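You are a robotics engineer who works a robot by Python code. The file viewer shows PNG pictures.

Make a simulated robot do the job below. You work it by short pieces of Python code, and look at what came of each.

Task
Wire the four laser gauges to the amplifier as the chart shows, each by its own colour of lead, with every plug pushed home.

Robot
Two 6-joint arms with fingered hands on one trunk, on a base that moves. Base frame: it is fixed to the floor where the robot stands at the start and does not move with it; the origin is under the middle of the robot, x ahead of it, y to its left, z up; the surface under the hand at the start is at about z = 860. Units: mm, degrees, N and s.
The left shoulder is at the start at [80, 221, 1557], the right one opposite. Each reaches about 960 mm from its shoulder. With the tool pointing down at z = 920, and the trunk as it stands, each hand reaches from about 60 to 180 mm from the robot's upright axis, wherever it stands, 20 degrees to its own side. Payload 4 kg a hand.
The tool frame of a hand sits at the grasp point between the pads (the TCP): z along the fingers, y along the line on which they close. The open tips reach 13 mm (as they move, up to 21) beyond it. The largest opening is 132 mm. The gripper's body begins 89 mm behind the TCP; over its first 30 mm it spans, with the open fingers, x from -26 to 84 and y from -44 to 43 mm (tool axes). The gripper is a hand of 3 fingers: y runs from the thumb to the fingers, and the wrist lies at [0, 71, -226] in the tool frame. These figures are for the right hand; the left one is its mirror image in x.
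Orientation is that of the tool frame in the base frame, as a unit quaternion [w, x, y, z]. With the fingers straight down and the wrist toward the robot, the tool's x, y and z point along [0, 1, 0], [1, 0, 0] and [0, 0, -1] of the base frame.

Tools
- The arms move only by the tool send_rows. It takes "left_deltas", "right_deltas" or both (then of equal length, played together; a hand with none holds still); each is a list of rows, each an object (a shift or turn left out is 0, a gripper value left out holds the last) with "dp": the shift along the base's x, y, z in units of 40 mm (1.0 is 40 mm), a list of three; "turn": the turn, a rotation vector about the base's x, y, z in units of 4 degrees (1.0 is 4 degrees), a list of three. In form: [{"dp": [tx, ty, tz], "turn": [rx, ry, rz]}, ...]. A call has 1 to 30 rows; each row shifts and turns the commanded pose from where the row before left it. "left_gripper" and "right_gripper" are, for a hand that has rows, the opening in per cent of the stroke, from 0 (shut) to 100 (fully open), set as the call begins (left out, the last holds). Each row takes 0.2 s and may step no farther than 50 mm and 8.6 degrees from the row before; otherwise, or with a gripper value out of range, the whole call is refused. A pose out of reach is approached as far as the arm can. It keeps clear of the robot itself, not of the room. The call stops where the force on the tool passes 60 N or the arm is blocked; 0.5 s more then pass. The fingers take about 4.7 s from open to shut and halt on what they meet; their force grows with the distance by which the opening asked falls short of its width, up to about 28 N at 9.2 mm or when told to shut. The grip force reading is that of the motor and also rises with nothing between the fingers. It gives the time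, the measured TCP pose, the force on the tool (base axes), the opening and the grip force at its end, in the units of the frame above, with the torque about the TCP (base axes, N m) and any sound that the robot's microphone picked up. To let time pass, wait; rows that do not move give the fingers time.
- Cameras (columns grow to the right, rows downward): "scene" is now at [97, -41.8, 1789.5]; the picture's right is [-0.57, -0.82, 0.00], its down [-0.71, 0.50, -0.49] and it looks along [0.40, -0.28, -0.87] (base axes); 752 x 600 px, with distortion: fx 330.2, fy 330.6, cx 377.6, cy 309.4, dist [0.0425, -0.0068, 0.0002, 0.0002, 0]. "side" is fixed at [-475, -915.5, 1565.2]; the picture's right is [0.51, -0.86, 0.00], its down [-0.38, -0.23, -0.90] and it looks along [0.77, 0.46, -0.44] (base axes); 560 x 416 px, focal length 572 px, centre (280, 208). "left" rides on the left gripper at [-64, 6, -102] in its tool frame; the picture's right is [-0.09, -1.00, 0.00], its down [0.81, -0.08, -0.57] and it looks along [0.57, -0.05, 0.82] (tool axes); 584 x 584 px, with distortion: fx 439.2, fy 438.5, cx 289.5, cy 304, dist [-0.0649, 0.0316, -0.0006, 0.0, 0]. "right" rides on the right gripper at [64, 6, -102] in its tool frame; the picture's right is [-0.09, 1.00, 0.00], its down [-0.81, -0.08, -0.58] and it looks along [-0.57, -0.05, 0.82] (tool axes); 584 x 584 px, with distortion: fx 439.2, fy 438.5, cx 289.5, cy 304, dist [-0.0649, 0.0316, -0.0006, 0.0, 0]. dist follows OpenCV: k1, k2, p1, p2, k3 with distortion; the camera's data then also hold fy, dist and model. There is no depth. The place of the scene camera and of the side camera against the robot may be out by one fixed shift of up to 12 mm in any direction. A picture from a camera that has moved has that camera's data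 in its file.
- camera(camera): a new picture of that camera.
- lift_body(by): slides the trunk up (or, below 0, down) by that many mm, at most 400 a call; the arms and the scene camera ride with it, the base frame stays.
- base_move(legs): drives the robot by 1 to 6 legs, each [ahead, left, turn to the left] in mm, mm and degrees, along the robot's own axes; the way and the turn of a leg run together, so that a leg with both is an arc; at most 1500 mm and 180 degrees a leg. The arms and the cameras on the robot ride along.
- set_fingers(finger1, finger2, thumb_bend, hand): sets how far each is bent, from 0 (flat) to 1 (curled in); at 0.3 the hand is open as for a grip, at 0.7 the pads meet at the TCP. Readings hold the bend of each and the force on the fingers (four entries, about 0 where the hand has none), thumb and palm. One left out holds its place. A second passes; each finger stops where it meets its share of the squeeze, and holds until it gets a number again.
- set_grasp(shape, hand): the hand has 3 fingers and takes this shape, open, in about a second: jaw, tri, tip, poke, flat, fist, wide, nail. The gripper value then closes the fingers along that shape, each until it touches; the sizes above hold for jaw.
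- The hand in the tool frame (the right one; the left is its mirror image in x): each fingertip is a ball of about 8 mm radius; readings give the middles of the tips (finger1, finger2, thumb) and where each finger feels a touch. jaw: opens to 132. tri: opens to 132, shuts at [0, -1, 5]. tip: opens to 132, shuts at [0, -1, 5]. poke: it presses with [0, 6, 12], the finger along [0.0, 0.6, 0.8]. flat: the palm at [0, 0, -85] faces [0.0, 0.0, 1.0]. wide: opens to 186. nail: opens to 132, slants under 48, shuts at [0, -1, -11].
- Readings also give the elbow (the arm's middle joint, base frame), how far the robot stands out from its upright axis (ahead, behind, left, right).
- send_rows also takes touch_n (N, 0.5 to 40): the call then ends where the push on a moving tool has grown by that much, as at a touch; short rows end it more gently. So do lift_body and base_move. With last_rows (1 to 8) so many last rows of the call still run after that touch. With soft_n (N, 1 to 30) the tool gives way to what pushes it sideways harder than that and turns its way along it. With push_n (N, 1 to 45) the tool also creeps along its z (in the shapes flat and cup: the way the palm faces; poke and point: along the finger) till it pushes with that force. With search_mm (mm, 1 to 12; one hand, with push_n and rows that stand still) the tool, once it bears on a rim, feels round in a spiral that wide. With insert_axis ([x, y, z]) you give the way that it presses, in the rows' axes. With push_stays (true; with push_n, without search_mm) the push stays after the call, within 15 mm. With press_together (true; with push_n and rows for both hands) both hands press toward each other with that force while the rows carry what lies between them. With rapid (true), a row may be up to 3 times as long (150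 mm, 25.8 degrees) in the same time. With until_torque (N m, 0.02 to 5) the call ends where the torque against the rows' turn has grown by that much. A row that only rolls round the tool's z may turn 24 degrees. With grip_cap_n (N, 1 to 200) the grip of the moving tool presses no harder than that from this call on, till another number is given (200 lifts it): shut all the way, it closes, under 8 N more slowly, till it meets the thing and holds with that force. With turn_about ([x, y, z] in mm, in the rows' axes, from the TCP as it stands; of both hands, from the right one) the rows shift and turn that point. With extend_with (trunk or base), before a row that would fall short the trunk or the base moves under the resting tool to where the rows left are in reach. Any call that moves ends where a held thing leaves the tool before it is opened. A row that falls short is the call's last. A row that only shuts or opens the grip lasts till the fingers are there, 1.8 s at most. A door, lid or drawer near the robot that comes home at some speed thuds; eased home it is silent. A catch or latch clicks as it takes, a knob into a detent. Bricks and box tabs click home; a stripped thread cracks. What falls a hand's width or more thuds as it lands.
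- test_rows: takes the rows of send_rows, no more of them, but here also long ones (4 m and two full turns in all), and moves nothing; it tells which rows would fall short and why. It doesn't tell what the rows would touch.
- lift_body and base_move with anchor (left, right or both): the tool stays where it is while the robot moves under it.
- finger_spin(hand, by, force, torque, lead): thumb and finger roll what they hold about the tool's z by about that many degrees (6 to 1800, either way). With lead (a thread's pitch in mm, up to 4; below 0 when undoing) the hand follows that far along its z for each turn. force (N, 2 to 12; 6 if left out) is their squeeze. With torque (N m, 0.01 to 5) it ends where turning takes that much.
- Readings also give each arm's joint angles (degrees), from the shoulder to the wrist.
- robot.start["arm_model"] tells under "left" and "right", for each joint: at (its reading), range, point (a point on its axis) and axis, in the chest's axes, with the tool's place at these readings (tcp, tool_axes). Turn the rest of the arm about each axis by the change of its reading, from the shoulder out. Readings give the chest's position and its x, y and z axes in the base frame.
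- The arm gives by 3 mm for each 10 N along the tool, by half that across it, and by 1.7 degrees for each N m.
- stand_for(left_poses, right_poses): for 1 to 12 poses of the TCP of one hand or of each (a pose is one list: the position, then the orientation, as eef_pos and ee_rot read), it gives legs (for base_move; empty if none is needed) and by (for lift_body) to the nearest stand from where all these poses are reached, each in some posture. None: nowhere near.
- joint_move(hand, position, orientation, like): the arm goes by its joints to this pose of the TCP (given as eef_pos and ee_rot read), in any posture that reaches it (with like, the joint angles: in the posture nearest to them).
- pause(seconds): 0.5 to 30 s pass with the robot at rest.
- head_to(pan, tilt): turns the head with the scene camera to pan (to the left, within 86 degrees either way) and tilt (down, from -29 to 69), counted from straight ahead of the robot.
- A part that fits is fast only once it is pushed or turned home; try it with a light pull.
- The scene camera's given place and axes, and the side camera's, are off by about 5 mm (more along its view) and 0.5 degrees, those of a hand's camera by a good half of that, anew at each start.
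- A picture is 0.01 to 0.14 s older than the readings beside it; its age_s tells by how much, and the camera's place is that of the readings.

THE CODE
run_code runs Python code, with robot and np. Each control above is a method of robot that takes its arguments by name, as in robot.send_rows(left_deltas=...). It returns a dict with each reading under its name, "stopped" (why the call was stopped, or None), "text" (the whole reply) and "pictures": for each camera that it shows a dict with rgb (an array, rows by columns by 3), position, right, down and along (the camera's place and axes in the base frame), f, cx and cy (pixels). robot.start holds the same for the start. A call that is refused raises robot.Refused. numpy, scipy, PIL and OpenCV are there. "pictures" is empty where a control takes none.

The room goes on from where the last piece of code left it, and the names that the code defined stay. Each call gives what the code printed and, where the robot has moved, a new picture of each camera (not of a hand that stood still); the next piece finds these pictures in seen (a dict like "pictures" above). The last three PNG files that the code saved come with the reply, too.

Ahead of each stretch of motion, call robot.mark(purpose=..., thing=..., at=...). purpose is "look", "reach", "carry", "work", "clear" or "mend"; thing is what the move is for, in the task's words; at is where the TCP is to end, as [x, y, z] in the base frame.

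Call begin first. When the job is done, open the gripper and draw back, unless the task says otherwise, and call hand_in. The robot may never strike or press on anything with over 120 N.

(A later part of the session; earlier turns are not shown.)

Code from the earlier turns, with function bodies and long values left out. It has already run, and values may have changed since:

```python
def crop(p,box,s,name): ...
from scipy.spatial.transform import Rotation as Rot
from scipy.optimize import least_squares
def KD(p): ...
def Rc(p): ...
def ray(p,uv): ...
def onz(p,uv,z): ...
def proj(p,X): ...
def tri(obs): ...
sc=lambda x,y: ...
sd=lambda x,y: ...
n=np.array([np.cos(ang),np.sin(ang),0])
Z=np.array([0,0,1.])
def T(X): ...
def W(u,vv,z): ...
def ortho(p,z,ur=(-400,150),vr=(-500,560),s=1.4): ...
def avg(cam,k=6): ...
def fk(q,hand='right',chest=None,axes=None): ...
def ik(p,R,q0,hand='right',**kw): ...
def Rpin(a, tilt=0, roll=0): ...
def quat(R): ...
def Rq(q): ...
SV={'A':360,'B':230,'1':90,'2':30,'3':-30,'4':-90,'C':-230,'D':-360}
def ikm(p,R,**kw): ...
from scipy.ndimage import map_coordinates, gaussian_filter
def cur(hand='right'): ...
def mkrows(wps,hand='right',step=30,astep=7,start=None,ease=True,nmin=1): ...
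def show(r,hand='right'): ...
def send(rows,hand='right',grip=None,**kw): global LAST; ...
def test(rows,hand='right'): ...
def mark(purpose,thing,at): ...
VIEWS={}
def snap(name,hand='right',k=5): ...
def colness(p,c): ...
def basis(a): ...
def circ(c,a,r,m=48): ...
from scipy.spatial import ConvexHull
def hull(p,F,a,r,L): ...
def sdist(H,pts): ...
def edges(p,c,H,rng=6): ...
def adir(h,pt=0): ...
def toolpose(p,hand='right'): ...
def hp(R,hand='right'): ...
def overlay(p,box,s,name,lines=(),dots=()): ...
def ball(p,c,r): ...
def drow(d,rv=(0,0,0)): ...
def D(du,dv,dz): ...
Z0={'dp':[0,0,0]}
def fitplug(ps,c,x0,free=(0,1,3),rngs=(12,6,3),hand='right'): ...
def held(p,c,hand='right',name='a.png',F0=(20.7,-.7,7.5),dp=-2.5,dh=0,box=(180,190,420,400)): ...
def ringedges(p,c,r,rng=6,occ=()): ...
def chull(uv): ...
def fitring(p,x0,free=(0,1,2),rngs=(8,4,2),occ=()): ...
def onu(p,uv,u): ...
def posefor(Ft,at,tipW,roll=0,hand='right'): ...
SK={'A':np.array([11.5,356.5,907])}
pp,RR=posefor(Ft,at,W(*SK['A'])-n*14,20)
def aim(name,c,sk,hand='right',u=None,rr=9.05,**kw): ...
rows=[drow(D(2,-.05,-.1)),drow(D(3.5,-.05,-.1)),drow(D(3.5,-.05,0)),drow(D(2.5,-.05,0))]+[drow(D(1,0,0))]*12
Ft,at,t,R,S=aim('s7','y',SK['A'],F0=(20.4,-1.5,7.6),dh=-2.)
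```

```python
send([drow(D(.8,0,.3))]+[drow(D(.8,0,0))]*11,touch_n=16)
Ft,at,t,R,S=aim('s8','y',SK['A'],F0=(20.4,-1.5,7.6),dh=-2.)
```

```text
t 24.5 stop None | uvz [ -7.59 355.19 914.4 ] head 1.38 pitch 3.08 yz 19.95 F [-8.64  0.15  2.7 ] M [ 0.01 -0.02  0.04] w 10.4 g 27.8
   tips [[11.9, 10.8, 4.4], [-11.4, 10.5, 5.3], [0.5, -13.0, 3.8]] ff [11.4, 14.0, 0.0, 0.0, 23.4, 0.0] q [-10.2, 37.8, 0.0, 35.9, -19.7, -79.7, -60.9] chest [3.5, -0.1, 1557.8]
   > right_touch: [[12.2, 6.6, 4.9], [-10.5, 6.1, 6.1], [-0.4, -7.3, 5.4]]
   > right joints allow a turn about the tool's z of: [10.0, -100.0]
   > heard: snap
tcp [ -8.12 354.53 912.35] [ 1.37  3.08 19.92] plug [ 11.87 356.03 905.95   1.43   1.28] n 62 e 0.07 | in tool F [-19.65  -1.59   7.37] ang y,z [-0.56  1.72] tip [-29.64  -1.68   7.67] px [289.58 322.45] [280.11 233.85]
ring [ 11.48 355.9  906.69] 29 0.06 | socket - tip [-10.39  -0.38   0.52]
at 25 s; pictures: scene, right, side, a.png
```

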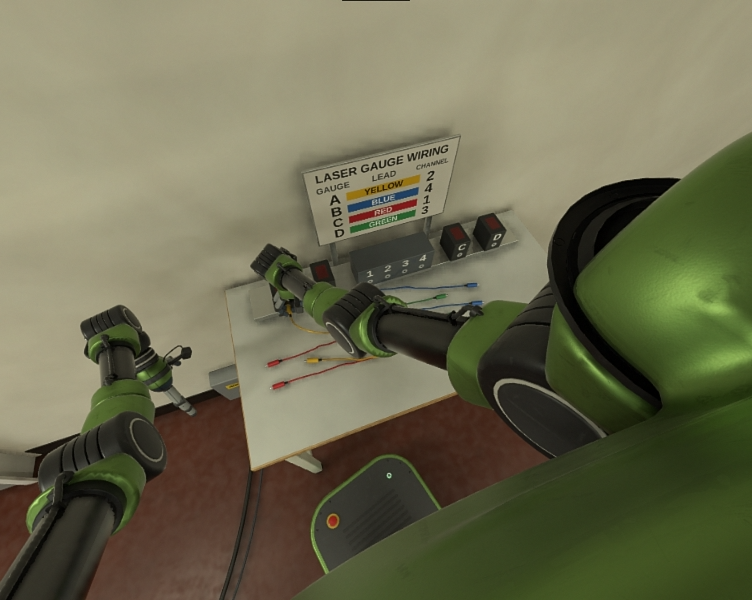

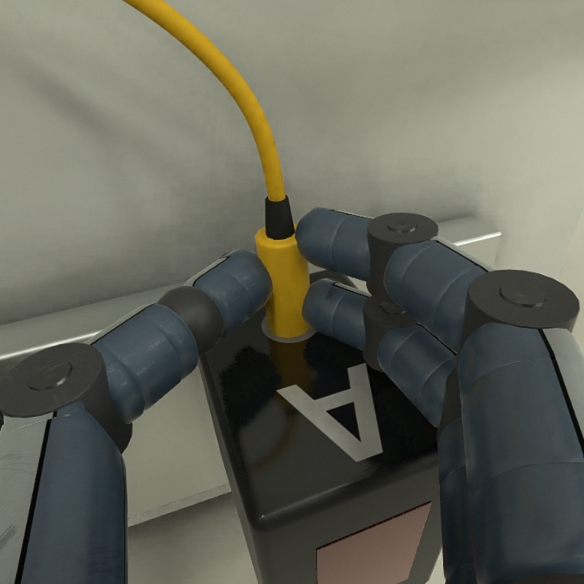

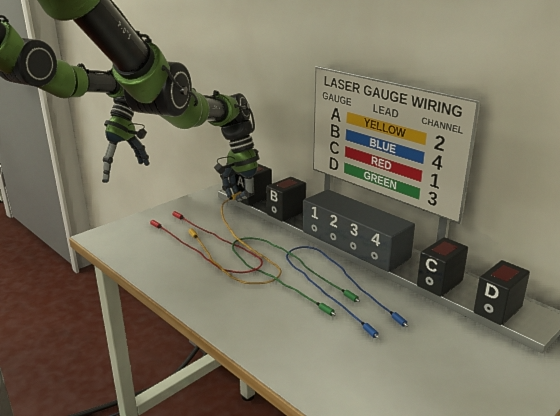

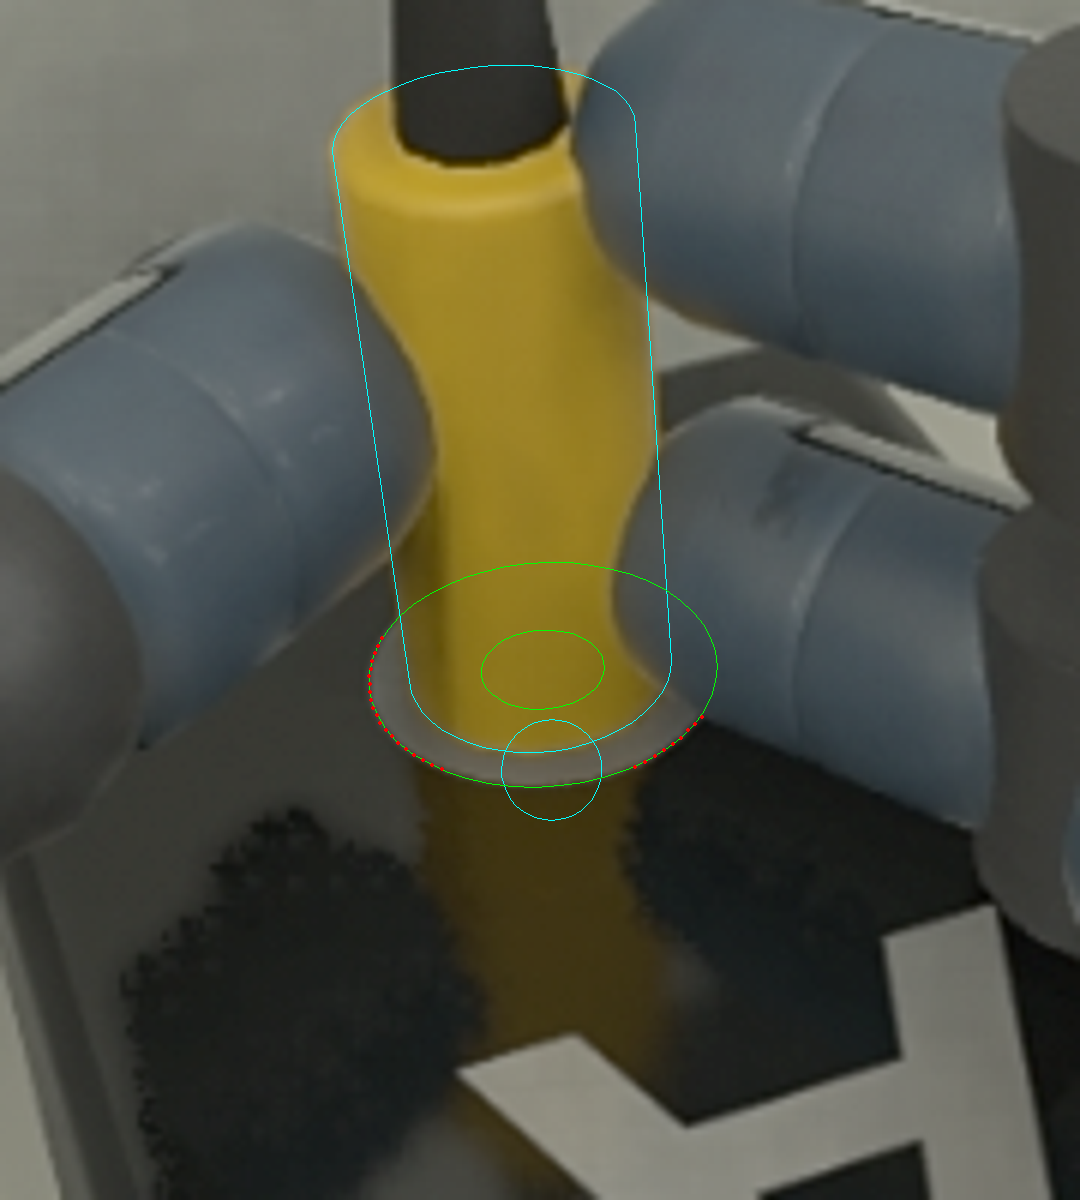

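```python
mark('work','light pull on the yellow plug in gauge A',t-n*1)
send([drow(D(-.7,0,.15))]*4+[Z0]*2)
Ft,at,t,R,S=aim('s9','y',SK['A'],F0=(20.4,-1.5,7.6),dh=-2.)
```

```text
t 25.8 stop None | uvz [ -7.83 354.92 914.8 ] head 1.43 pitch 3.41 yz 20.21 F [-3.67  1.7   1.6 ] M [-0.02 -0.01  0.  ] w 10.4 g 28.0
   tips [[11.9, 10.8, 4.4], [-11.4, 10.5, 5.3], [0.5, -13.0, 3.8]] ff [11.7, 13.5, 0.0, 0.1, 22.6, 0.1] q [-10.2, 37.0, 0.0, 37.4, -19.7, -80.2, -61.1] chest [4.8, 0.2, 1556.1]
   > left_mean force: [0.05, -0.38, -0.4]
   > right_mean force: [-3.08, 2.19, 1.69]
   > right_touch: [[12.2, 5.9, 5.1], [-11.3, 4.9, 6.0], [-0.4, -8.1, 6.3]]
   > right joints allow a turn about the tool's z of: [10.0, -100.0]
tcp [ -8.18 354.07 912.69] [ 1.34  3.33 19.98] plug [ 12.09 355.77 905.95   1.87   0.6 ] n 60 e 0.09 | in tool F [-19.88  -1.55   7.84] ang y,z [-0.43  2.75] tip [-29.87  -1.62   8.33] px [289.76 322.11] [280.07 234.85]
ring [ 11.33 355.64 906.89] 30 0.06 | socket - tip [-10.75  -0.47   0.84]
at 26 s; pictures: scene, side, a.png
```

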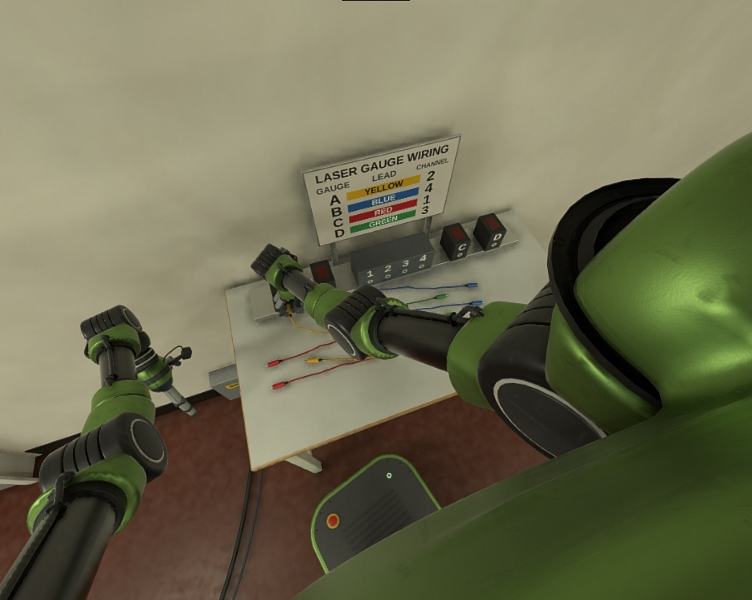

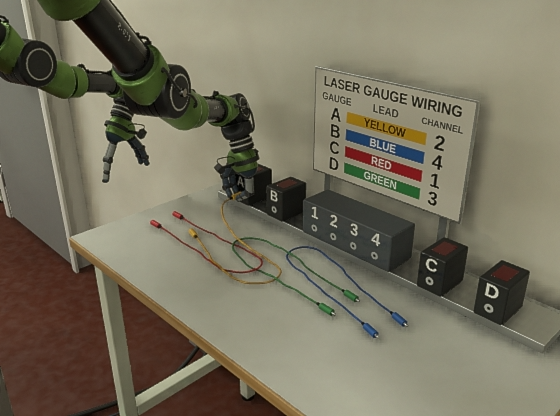

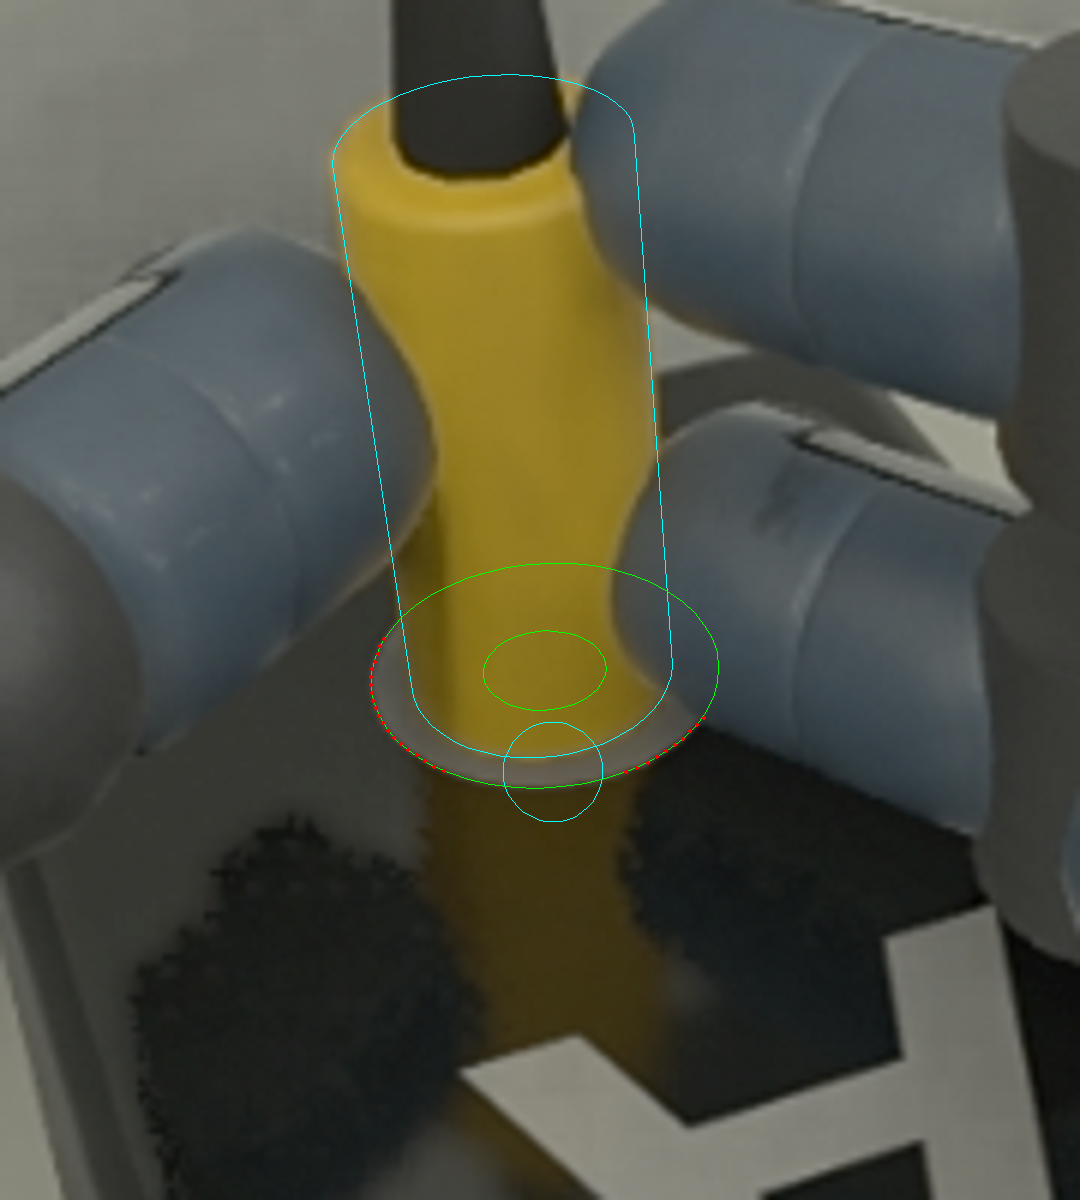

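```python
send([drow(D(-.9,.25,.15))]*3+[Z0]*2)
Ft,at,t,R,S=aim('s10','y',SK['A'],F0=(20.4,-1.5,7.6),dh=-1.)
```

```text
t 26.9 stop None | uvz [ -9.3  354.62 915.1 ] head 1.29 pitch 3.53 yz 20.00 F [ 3.91  0.85 -1.  ] M [-0.03 -0.04  0.08] w 10.2 g 27.8
   tips [[11.9, 10.8, 4.4], [-11.4, 10.5, 5.3], [0.5, -13.0, 3.8]] ff [11.1, 12.6, 0.1, 0.0, 22.8, 0.1] q [-10.3, 36.3, 0.0, 38.9, -19.8, -80.8, -61.0] chest [6.3, 0.1, 1556.2]
   > left_mean force: [-0.24, -0.09, -0.11]
   > right_mean force: [2.71, 0.15, -0.23]
   > right_touch: [[10.9, 6.0, 5.3], [-11.3, 5.0, 6.3], [-0.2, -8.3, 6.3]]
   > right joints allow a turn about the tool's z of: [20.0, -100.0]
tcp [ -9.23 353.7  913.88] [ 1.22  3.5  19.94] plug [ 11.43 355.17 907.03   1.57   0.56] n 62 e 0.10 | in tool F [-20.23  -1.8    7.97] ang y,z [-0.67  2.89] tip [-30.21  -1.92   8.47] px [289.08 322.79] [279.78 235.96]
ring [ 10.81 355.07 907.77] 30 0.07 | socket - tip [-10.61  -0.37   0.65]
at 27 s; pictures: scene, side, a.png
```

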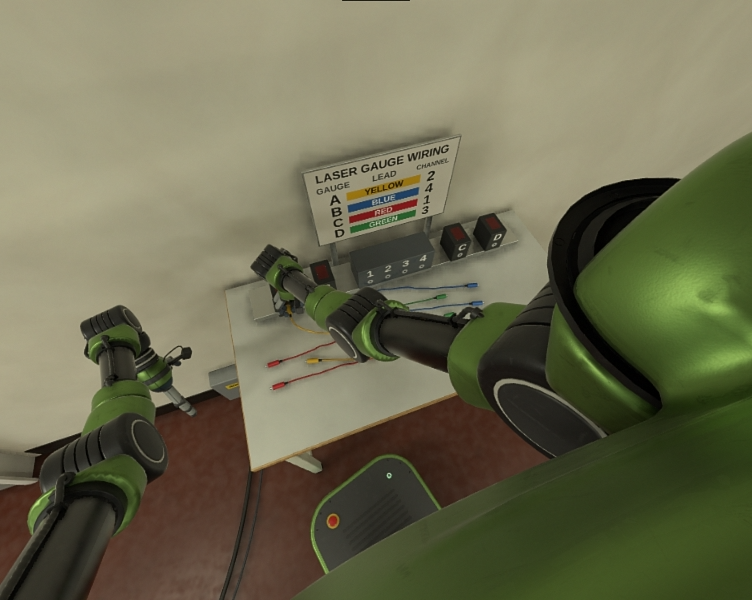

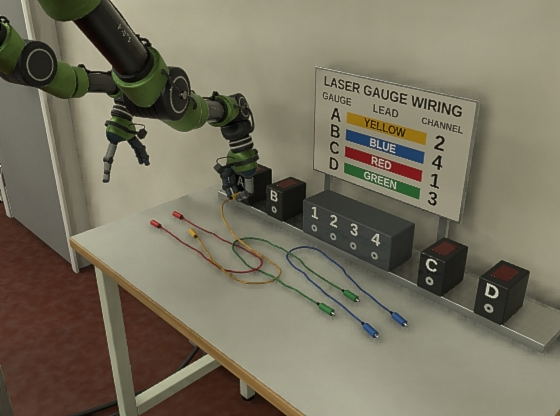

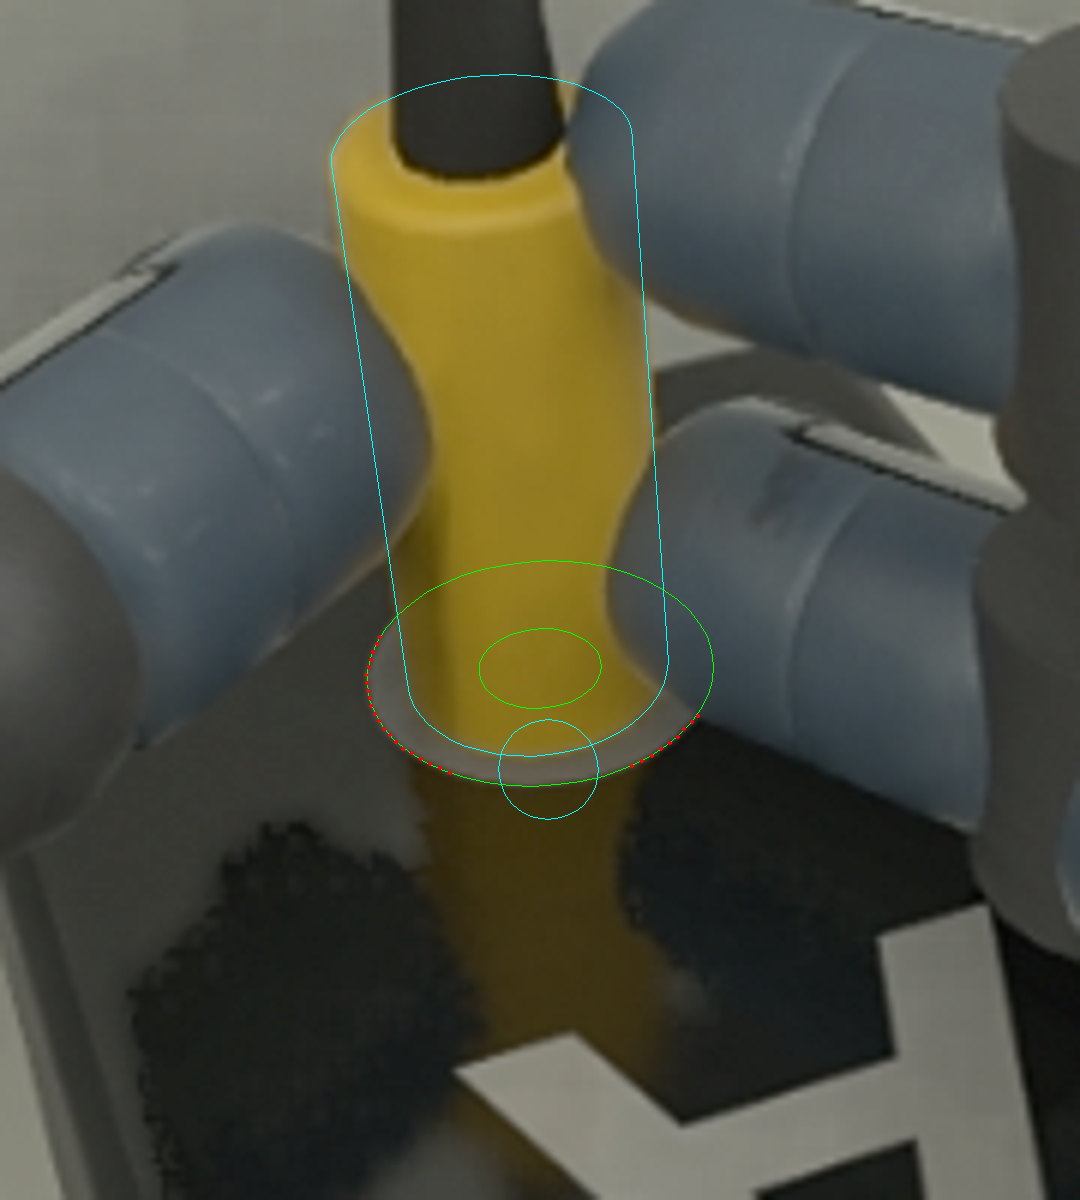

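```python
def pregrasp(x,h=16,hand='right',tilt=2.5,ahead=21.3):
    R=Rpin(x[3],tilt) if hand=='right' else RpinL(x[3],tilt); sg=-1 if hand=='right' else 1
    return W(*x[:3])-R@np.array([sg*ahead,-.7,7.7])+Z*h,R
x,E,e=fitplug([VIEWS['s5']],'y',[-170,341,866.6,87,0,6.87,31.6]); print(x,e)
xY2=x
pg,Rg=pregrasp(x)
mark('clear','yellow plug in gauge A',t-R[:,2]*32-n*8)
send([drow(D(.6,0,0))]*2+[Z0],grip=20)
mark('reach','yellow lead, second plug',pg-Z*16)
rows=mkrows([(t-R[:,2]*16-n*3,R),(t-R[:,2]*34-n*14,R),(W(-100,338,940),Rpin(45,3,8)),(pg+Z*12,Rg),(pg,Rg)],start=(t,R),step=20); print(len(rows))
send(rows)
def lookplug(name,c,x0,hand='right'):
    p=snap(name,hand); t,R=toolpose(p,hand)
    x=np.r_[x0[:2],866.6,x0[3],0,6.87,31.2]
    x,E,e=fitplug([p],c,x,free=(0,1,3),rngs=(14,8,4),hand=hand)
    x2,E2,e2=fitplug([p],c,x,free=(0,1,2,3),rngs=(3,2),hand=hand)
    print('tcp',T(t),hp(R,hand),'plug',x[:4],len(E[0]),round(e,2),'free z',x2[:4],round(e2,2))
    overlay(p,(150,130,450,400),3.5,'a.png',[(hull(p,W(*x2[:3]),adir(x2[3]),x[5],x[6]),'cyan')],[(E2[0],'red')])
    return (x+x2)/2,t,R
x,t,R=lookplug('y2a','y',xY2)
```

```text
[-169.74  342.14  866.6    87.68    0.      6.87   31.6 ] 0.2505261060517654
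t 28.6 stop None | uvz [ -8.24 354.91 915.1 ] head 1.33 pitch 3.28 yz 20.20 F [0.1  0.03 0.5 ] M [-0.01  0.01  0.01] w 26.2 g 0.2
   tips [[12.0, 20.2, 4.8], [-11.7, 20.3, 4.6], [-0.1, -21.5, 4.4]] ff [0.0, 0.0, 0.0, 0.0, 0.0, 0.0] q [-10.3, 36.8, 0.0, 37.9, -19.7, -80.6, -61.0] chest [4.8, -0.1, 1556.8]
   > right joints allow a turn about the tool's z of: [20.0, -100.0]
18
t 32.9 stop None | uvz [-171.18  322.34  891.2 ] head 87.85 pitch 2.06 yz 0.48 F [-0.4   0.72 -0.5 ] M [ 0.03 -0.    0.02] w 26.2 g 0.0
   tips [[12.0, 20.2, 4.8], [-11.7, 20.3, 4.6], [-0.1, -21.5, 4.4]] ff [0.0, 0.1, 0.1, 0.0, 0.0, 0.1] q [-21.0, -0.5, 0.0, 86.2, -27.1, -54.9, -131.4] chest [3.8, 0.6, 1557.6]
   > right joints allow a turn about the tool's z of: [120.0, -20.0]
tcp [-172.69  322.06  890.27] [87.93  2.1   0.44] plug [-166.43  345.8   866.6    73.79] 118 0.08 free z [-166.49  345.37  867.2    73.79] 0.07
at 33 s; pictures: scene, right, side, a.png
```

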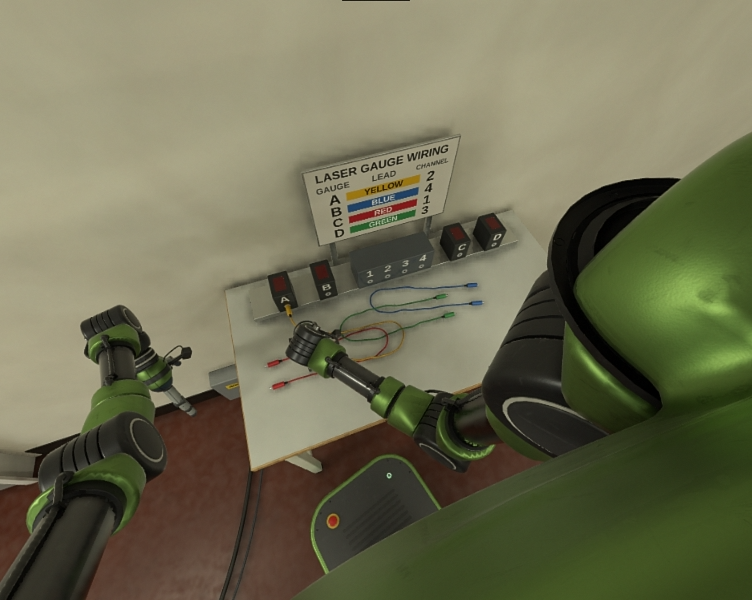

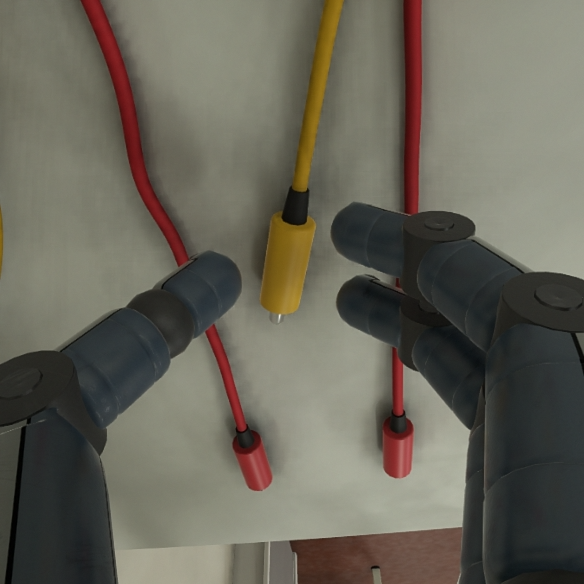

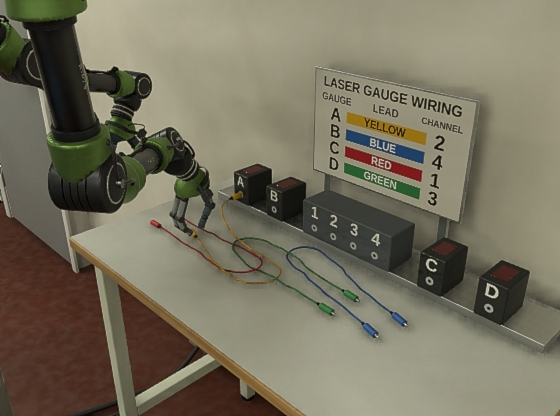

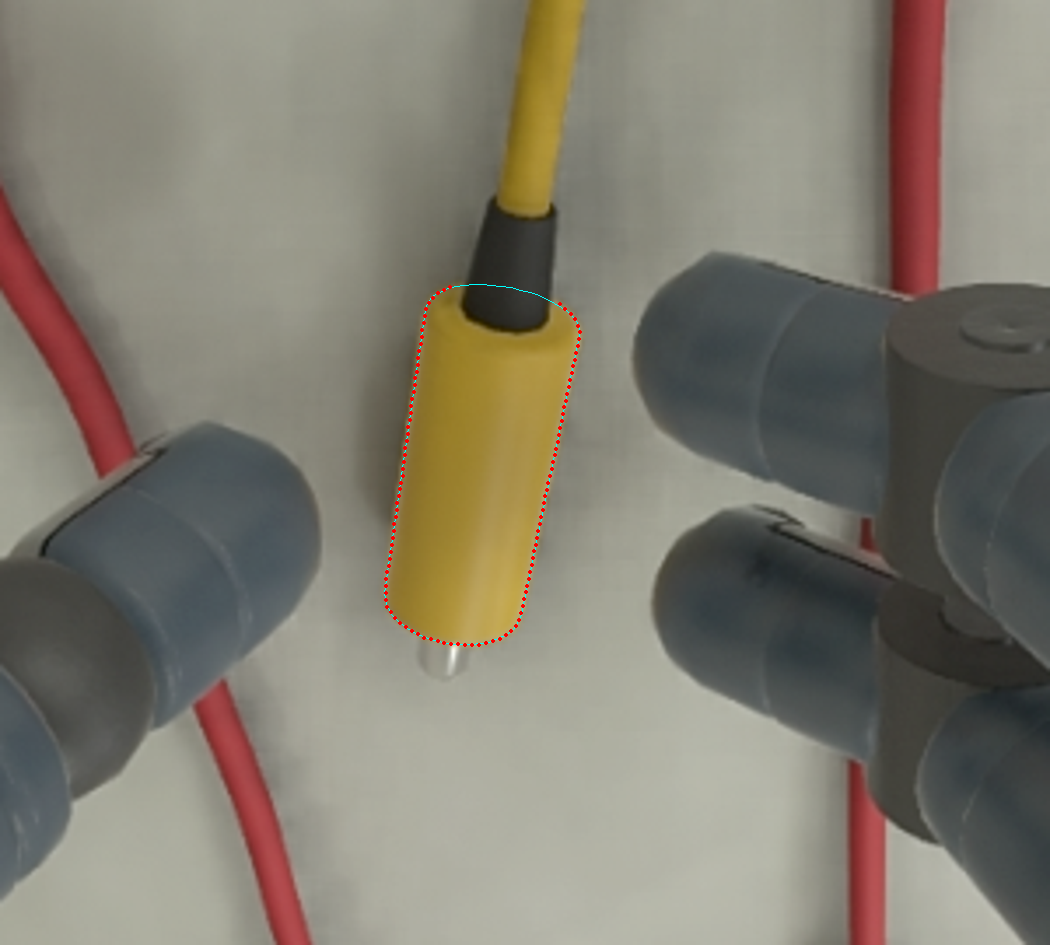

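```python
def grasp(x,t,R,c,name,hand='right',zt=875.3,tilt=2.5):
    pg,Rg=pregrasp(x,0,hand,tilt=tilt); pg[2]=zt
    send(mkrows([(pg+Z*8,Rg),(pg,Rg)],hand,start=(t,R),step=6),hand,grip=17)
    send([Z0]*3,hand,push_n=3)
    send([Z0]*4,hand,grip=0)
    p=snap(name,hand); return held(p,c,hand)+toolpose(p,hand)
mark('reach','yellow lead, second plug',pregrasp(x,0)[0])
Ft,at,t,R=grasp(x,t,R,'y','y2b')
```

```text
t 34.5 stop None | uvz [-172.85  325.82  875.9 ] head 73.93 pitch 2.55 yz -0.38 F [-0.93  0.37  0.  ] M [ 0.    0.02 -0.01] w 22.9 g 0.1
   tips [[11.9, 19.3, 4.5], [-11.2, 19.2, 4.8], [0.2, -21.2, 3.8]] ff [0.0, 0.0, 0.1, 0.0, 0.0, 0.0] q [-23.7, 1.4, 0.0, 81.5, -36.0, -60.5, -112.3] chest [4.0, 0.7, 1557.6]
   > right joints allow a turn about the tool's z of: [300.0, -40.0]
t 35.4 stop None | uvz [-172.54  325.08  875.  ] head 73.93 pitch 2.55 yz -0.38 F [-0.63  0.04  2.2 ] M [-0.03  0.05 -0.04] w 23.2 g 0.0
   tips [[11.9, 19.3, 4.5], [-11.2, 19.2, 4.8], [0.2, -21.2, 3.8]] ff [2.3, 0.0, 0.1, 0.0, 0.5, 0.1] q [-23.7, 1.5, 0.0, 81.0, -36.0, -60.2, -112.1] chest [3.6, 0.8, 1557.7]
   > left_mean force: [-0.16, 0.12, -0.25]
   > right_mean force: [-0.24, -0.23, 0.4]
   > right_touch: [[15.9, 18.6, 14.2], -, [4.9, -22.1, 14.1]]
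   > right joints allow a turn about the tool's z of: [300.0, -40.0]
t 37.1 stop None | uvz [-171.33  325.2   872.6 ] head 73.93 pitch 2.55 yz -0.38 F [-1.34  0.36  2.6 ] M [0.   0.   0.05] w 11.2 g 28.2
   tips [[12.0, 11.9, 4.1], [-12.1, 9.8, 5.6], [-0.6, -11.0, 2.1]] ff [11.7, 13.4, 0.1, 0.0, 22.6, 0.0] q [-23.6, 1.5, 0.0, 80.9, -36.1, -60.1, -112.0] chest [3.5, 0.8, 1557.7]
   > left_mean force: [-0.17, 0.07, -0.03]
   > right_mean force: [-0.11, -0.03, 2.98]
   > right_touch: [[9.6, 8.3, 4.9], [-11.1, 6.4, 6.0], [0.1, -5.7, 4.9]]
   > right joints allow a turn about the tool's z of: [300.0, -40.0]
tcp [-173.33  324.25  872.14] [73.91  2.33 -0.48] plug [-165.18  345.3   866.19   68.6     0.45] n 58 e 0.08 | in tool F [-22.23  -1.94   6.87] ang y,z [-5.29  1.91] tip [-32.18  -2.87   7.21] px [289.21 329.93] [289.16 243.1 ]
at 37 s; pictures: scene, right, side, a.png
```

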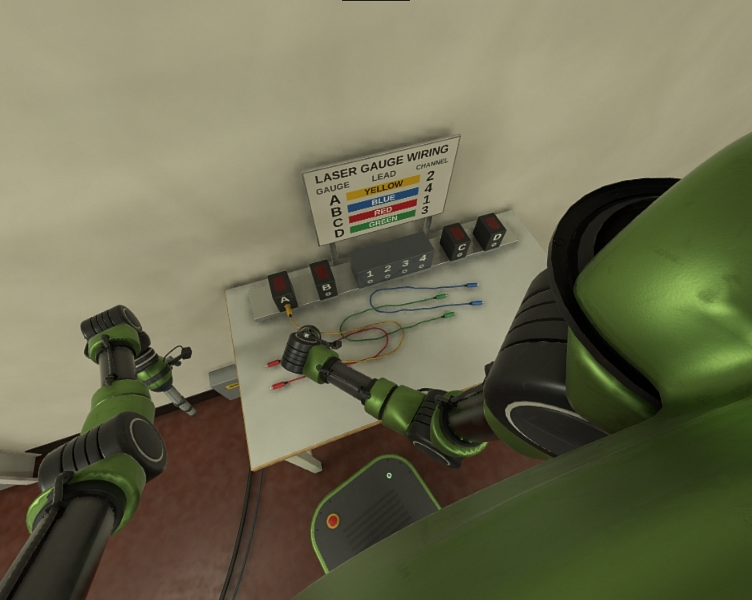

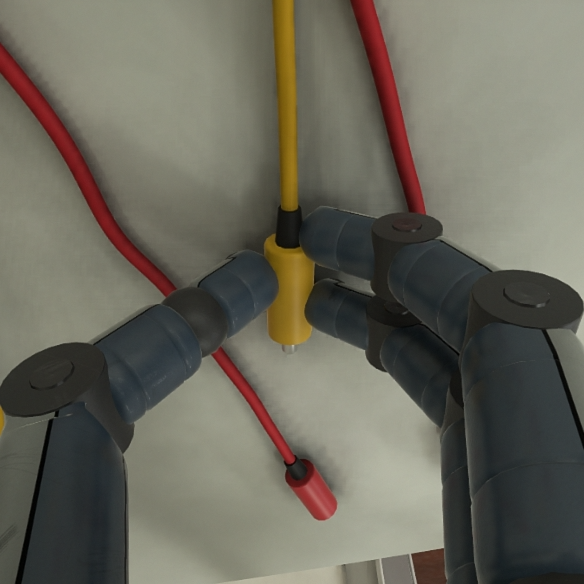

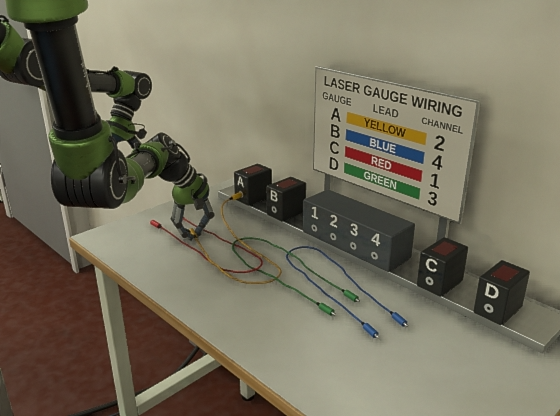

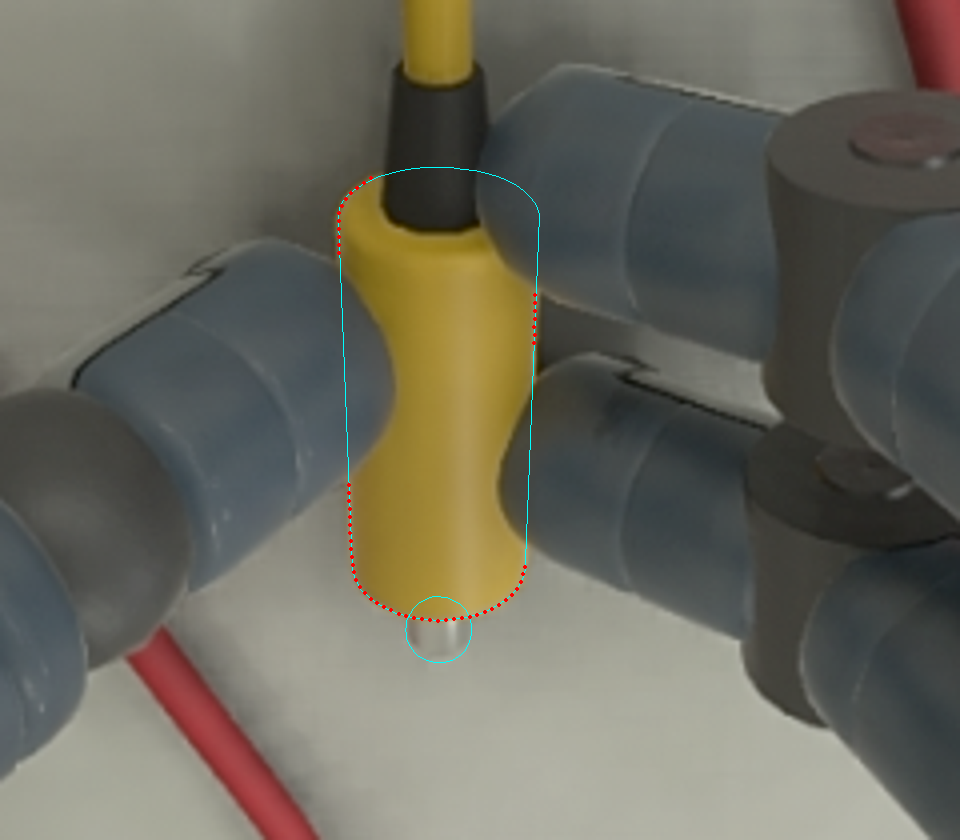

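```python
for k in SV:
    if k!='A': SK[k]=np.array([11.3,SV[k]-4.3,907.3])
pp,RR=posefor(Ft,at,W(*SK['2'])-n*14,0)
mark('carry','yellow plug to channel 2',pp+n*24)
rows=mkrows([(t+Z*22,R),(W(-145,285,922),Rpin(35,2)),(W(-90,130,925),Rpin(10,2)),(pp+D(-18,6,3),RR),(pp,RR)],start=(t,R),step=22); print(len(rows))
send(rows)
Ft,at,t,R,S=aim('y2c','y',SK['2'],F0=(22.2,-1.9,7),dh=-5.)
```

```text
22
t 42.4 stop None | uvz [-34.31  25.44 916.  ] head 5.23 pitch 2.43 yz -0.14 F [ 0.61  0.06 -0.1 ] M [ 0.02 -0.01 -0.04] w 10.8 g 20.1
   tips [[12.0, 11.9, 4.1], [-12.1, 9.8, 5.6], [0.3, -12.1, 3.1]] ff [7.3, 8.4, 0.0, 0.0, 15.3, 0.1] q [15.2, 18.3, 0.0, 66.3, -40.3, -80.5, -88.9] chest [3.9, -0.3, 1556.5]
   > right_touch: [[7.8, 7.8, 5.5], [-11.1, 6.2, 5.6], [-0.3, -7.4, 6.3]]
   > right joints allow a turn about the tool's z of: [270.0, -70.0]
tcp [-35.07  26.16 913.74] [ 5.23  2.46 -0.05] plug [-12.3   25.42 907.36  -0.97   0.5 ] n 63 e 0.09 | in tool F [-22.31  -2.8    7.34] ang y,z [-6.19  1.94] tip [-32.25  -3.88   7.68] px [286.54 329.41] [287.86 242.88]
ring [ 11.49  27.01 905.66] 90 0.09 | socket - tip [13.79  1.76 -1.79]
at 42 s; pictures: scene, right, side, a.png
```

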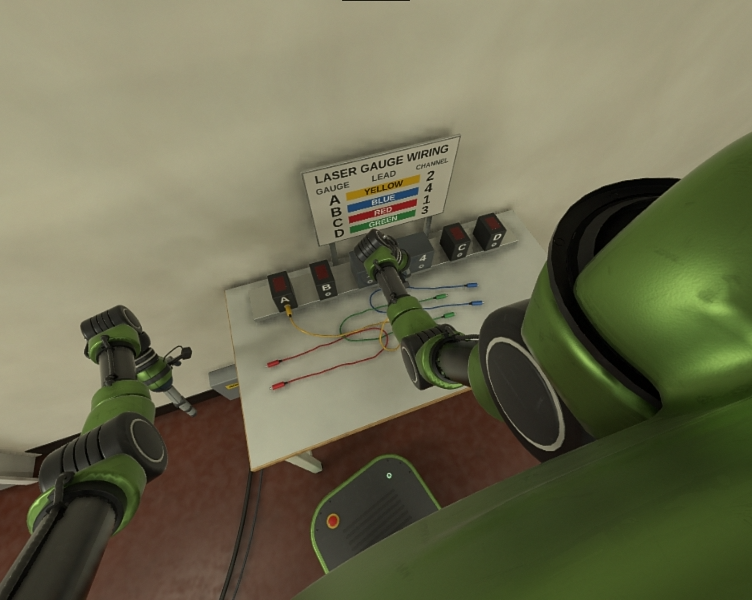

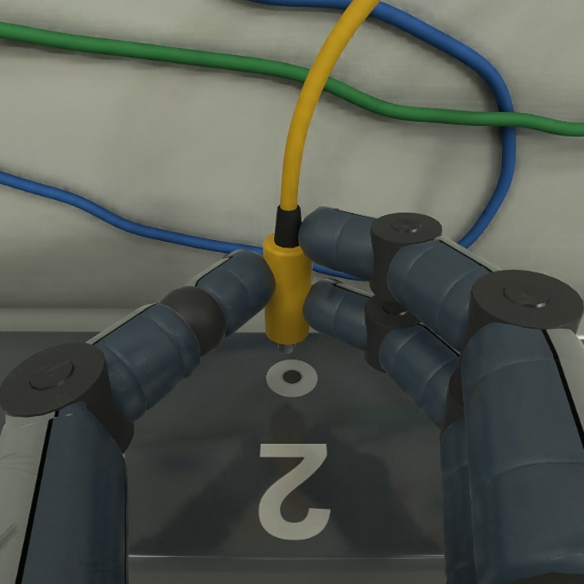

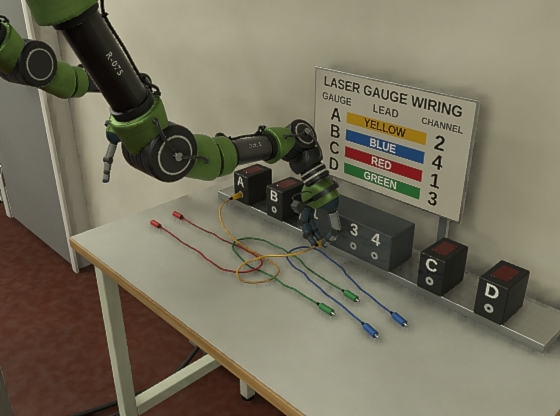

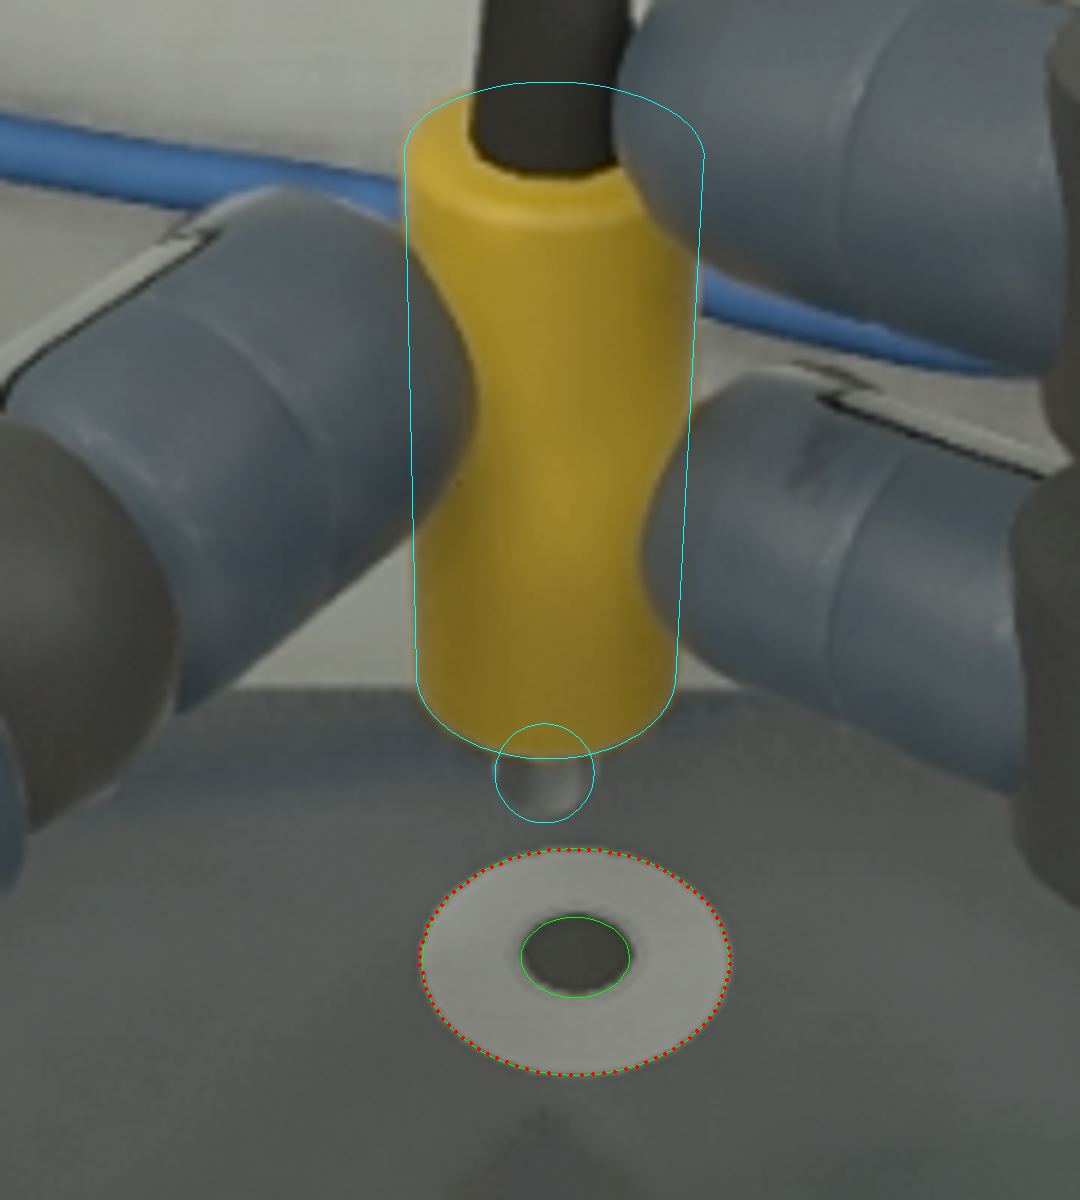

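```python
def enter(Ft,at,t,R,S,hand='right',depth=4.,bias=(0,0,-.2)):
    a=R@at; tip=t+R@(Ft+at*10); d=T(S)-T(tip)+bias
    ax=np.cross(a,n)*np.array([.6,.6,1]); dR=Rot.from_rotvec(ax).as_matrix()
    dt=D(d[0]-2.5,d[1],d[2])-(dR@(tip-t)-(tip-t))
    du=dt@n; lat=dt-n*du
    rows=[drow(n*du*f+lat*g,np.degrees(ax)*g) for f,g in zip([.18,.3,.3,.22],[.35,.4,.25,0])]
    k=int(round(2.5+depth)); rows+=[drow(n*(2.5+depth)/k)]*k
    return send(rows,hand,touch_n=5)
SK['2']=T(S)
mark('work','push the yellow plug into channel 2',t+D(24,1.8,-2))
enter(Ft,at,t,R,S)
Ft,at,t,R,S=aim('y2d','y',SK['2'],F0=(22.2,-2.7,7.3),dh=-6.)
```

```text
t 45.0 stop None | uvz [-18.56  28.86 912.7 ] head 6.04 pitch 1.84 yz 0.03 F [-4.09  0.55  0.4 ] M [-0.01 -0.01 -0.02] w 10.9 g 28.2
   tips [[12.4, 10.8, 3.3], [-12.6, 10.5, 4.2], [0.3, -12.1, 3.1]] ff [10.6, 12.8, 0.0, 0.1, 21.9, 0.0] q [15.0, 21.9, 0.0, 60.3, -40.4, -78.7, -88.2] chest [4.2, -0.1, 1556.5]
   > right_touch: [[8.0, 8.7, 4.5], [-11.0, 4.7, 5.2], [-0.2, -6.9, 4.9]]
   > right joints allow a turn about the tool's z of: [80.0, -70.0]
tcp [-17.59  27.28 912.28] [6.08 1.99 0.02] plug [  5.51  26.22 906.93  -1.87   4.58] n 68 e 0.09 | in tool F [-22.66  -3.5    6.14] ang y,z [-7.92 -2.62] tip [-32.56  -4.88   5.68] px [284.43 332.81] [288.88 242.24]
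ring [ 12.51  25.87 907.19] 25 0.05 | socket - tip [-2.97 -0.02 -0.54]
at 45 s; pictures: scene, right, side, a.png
```

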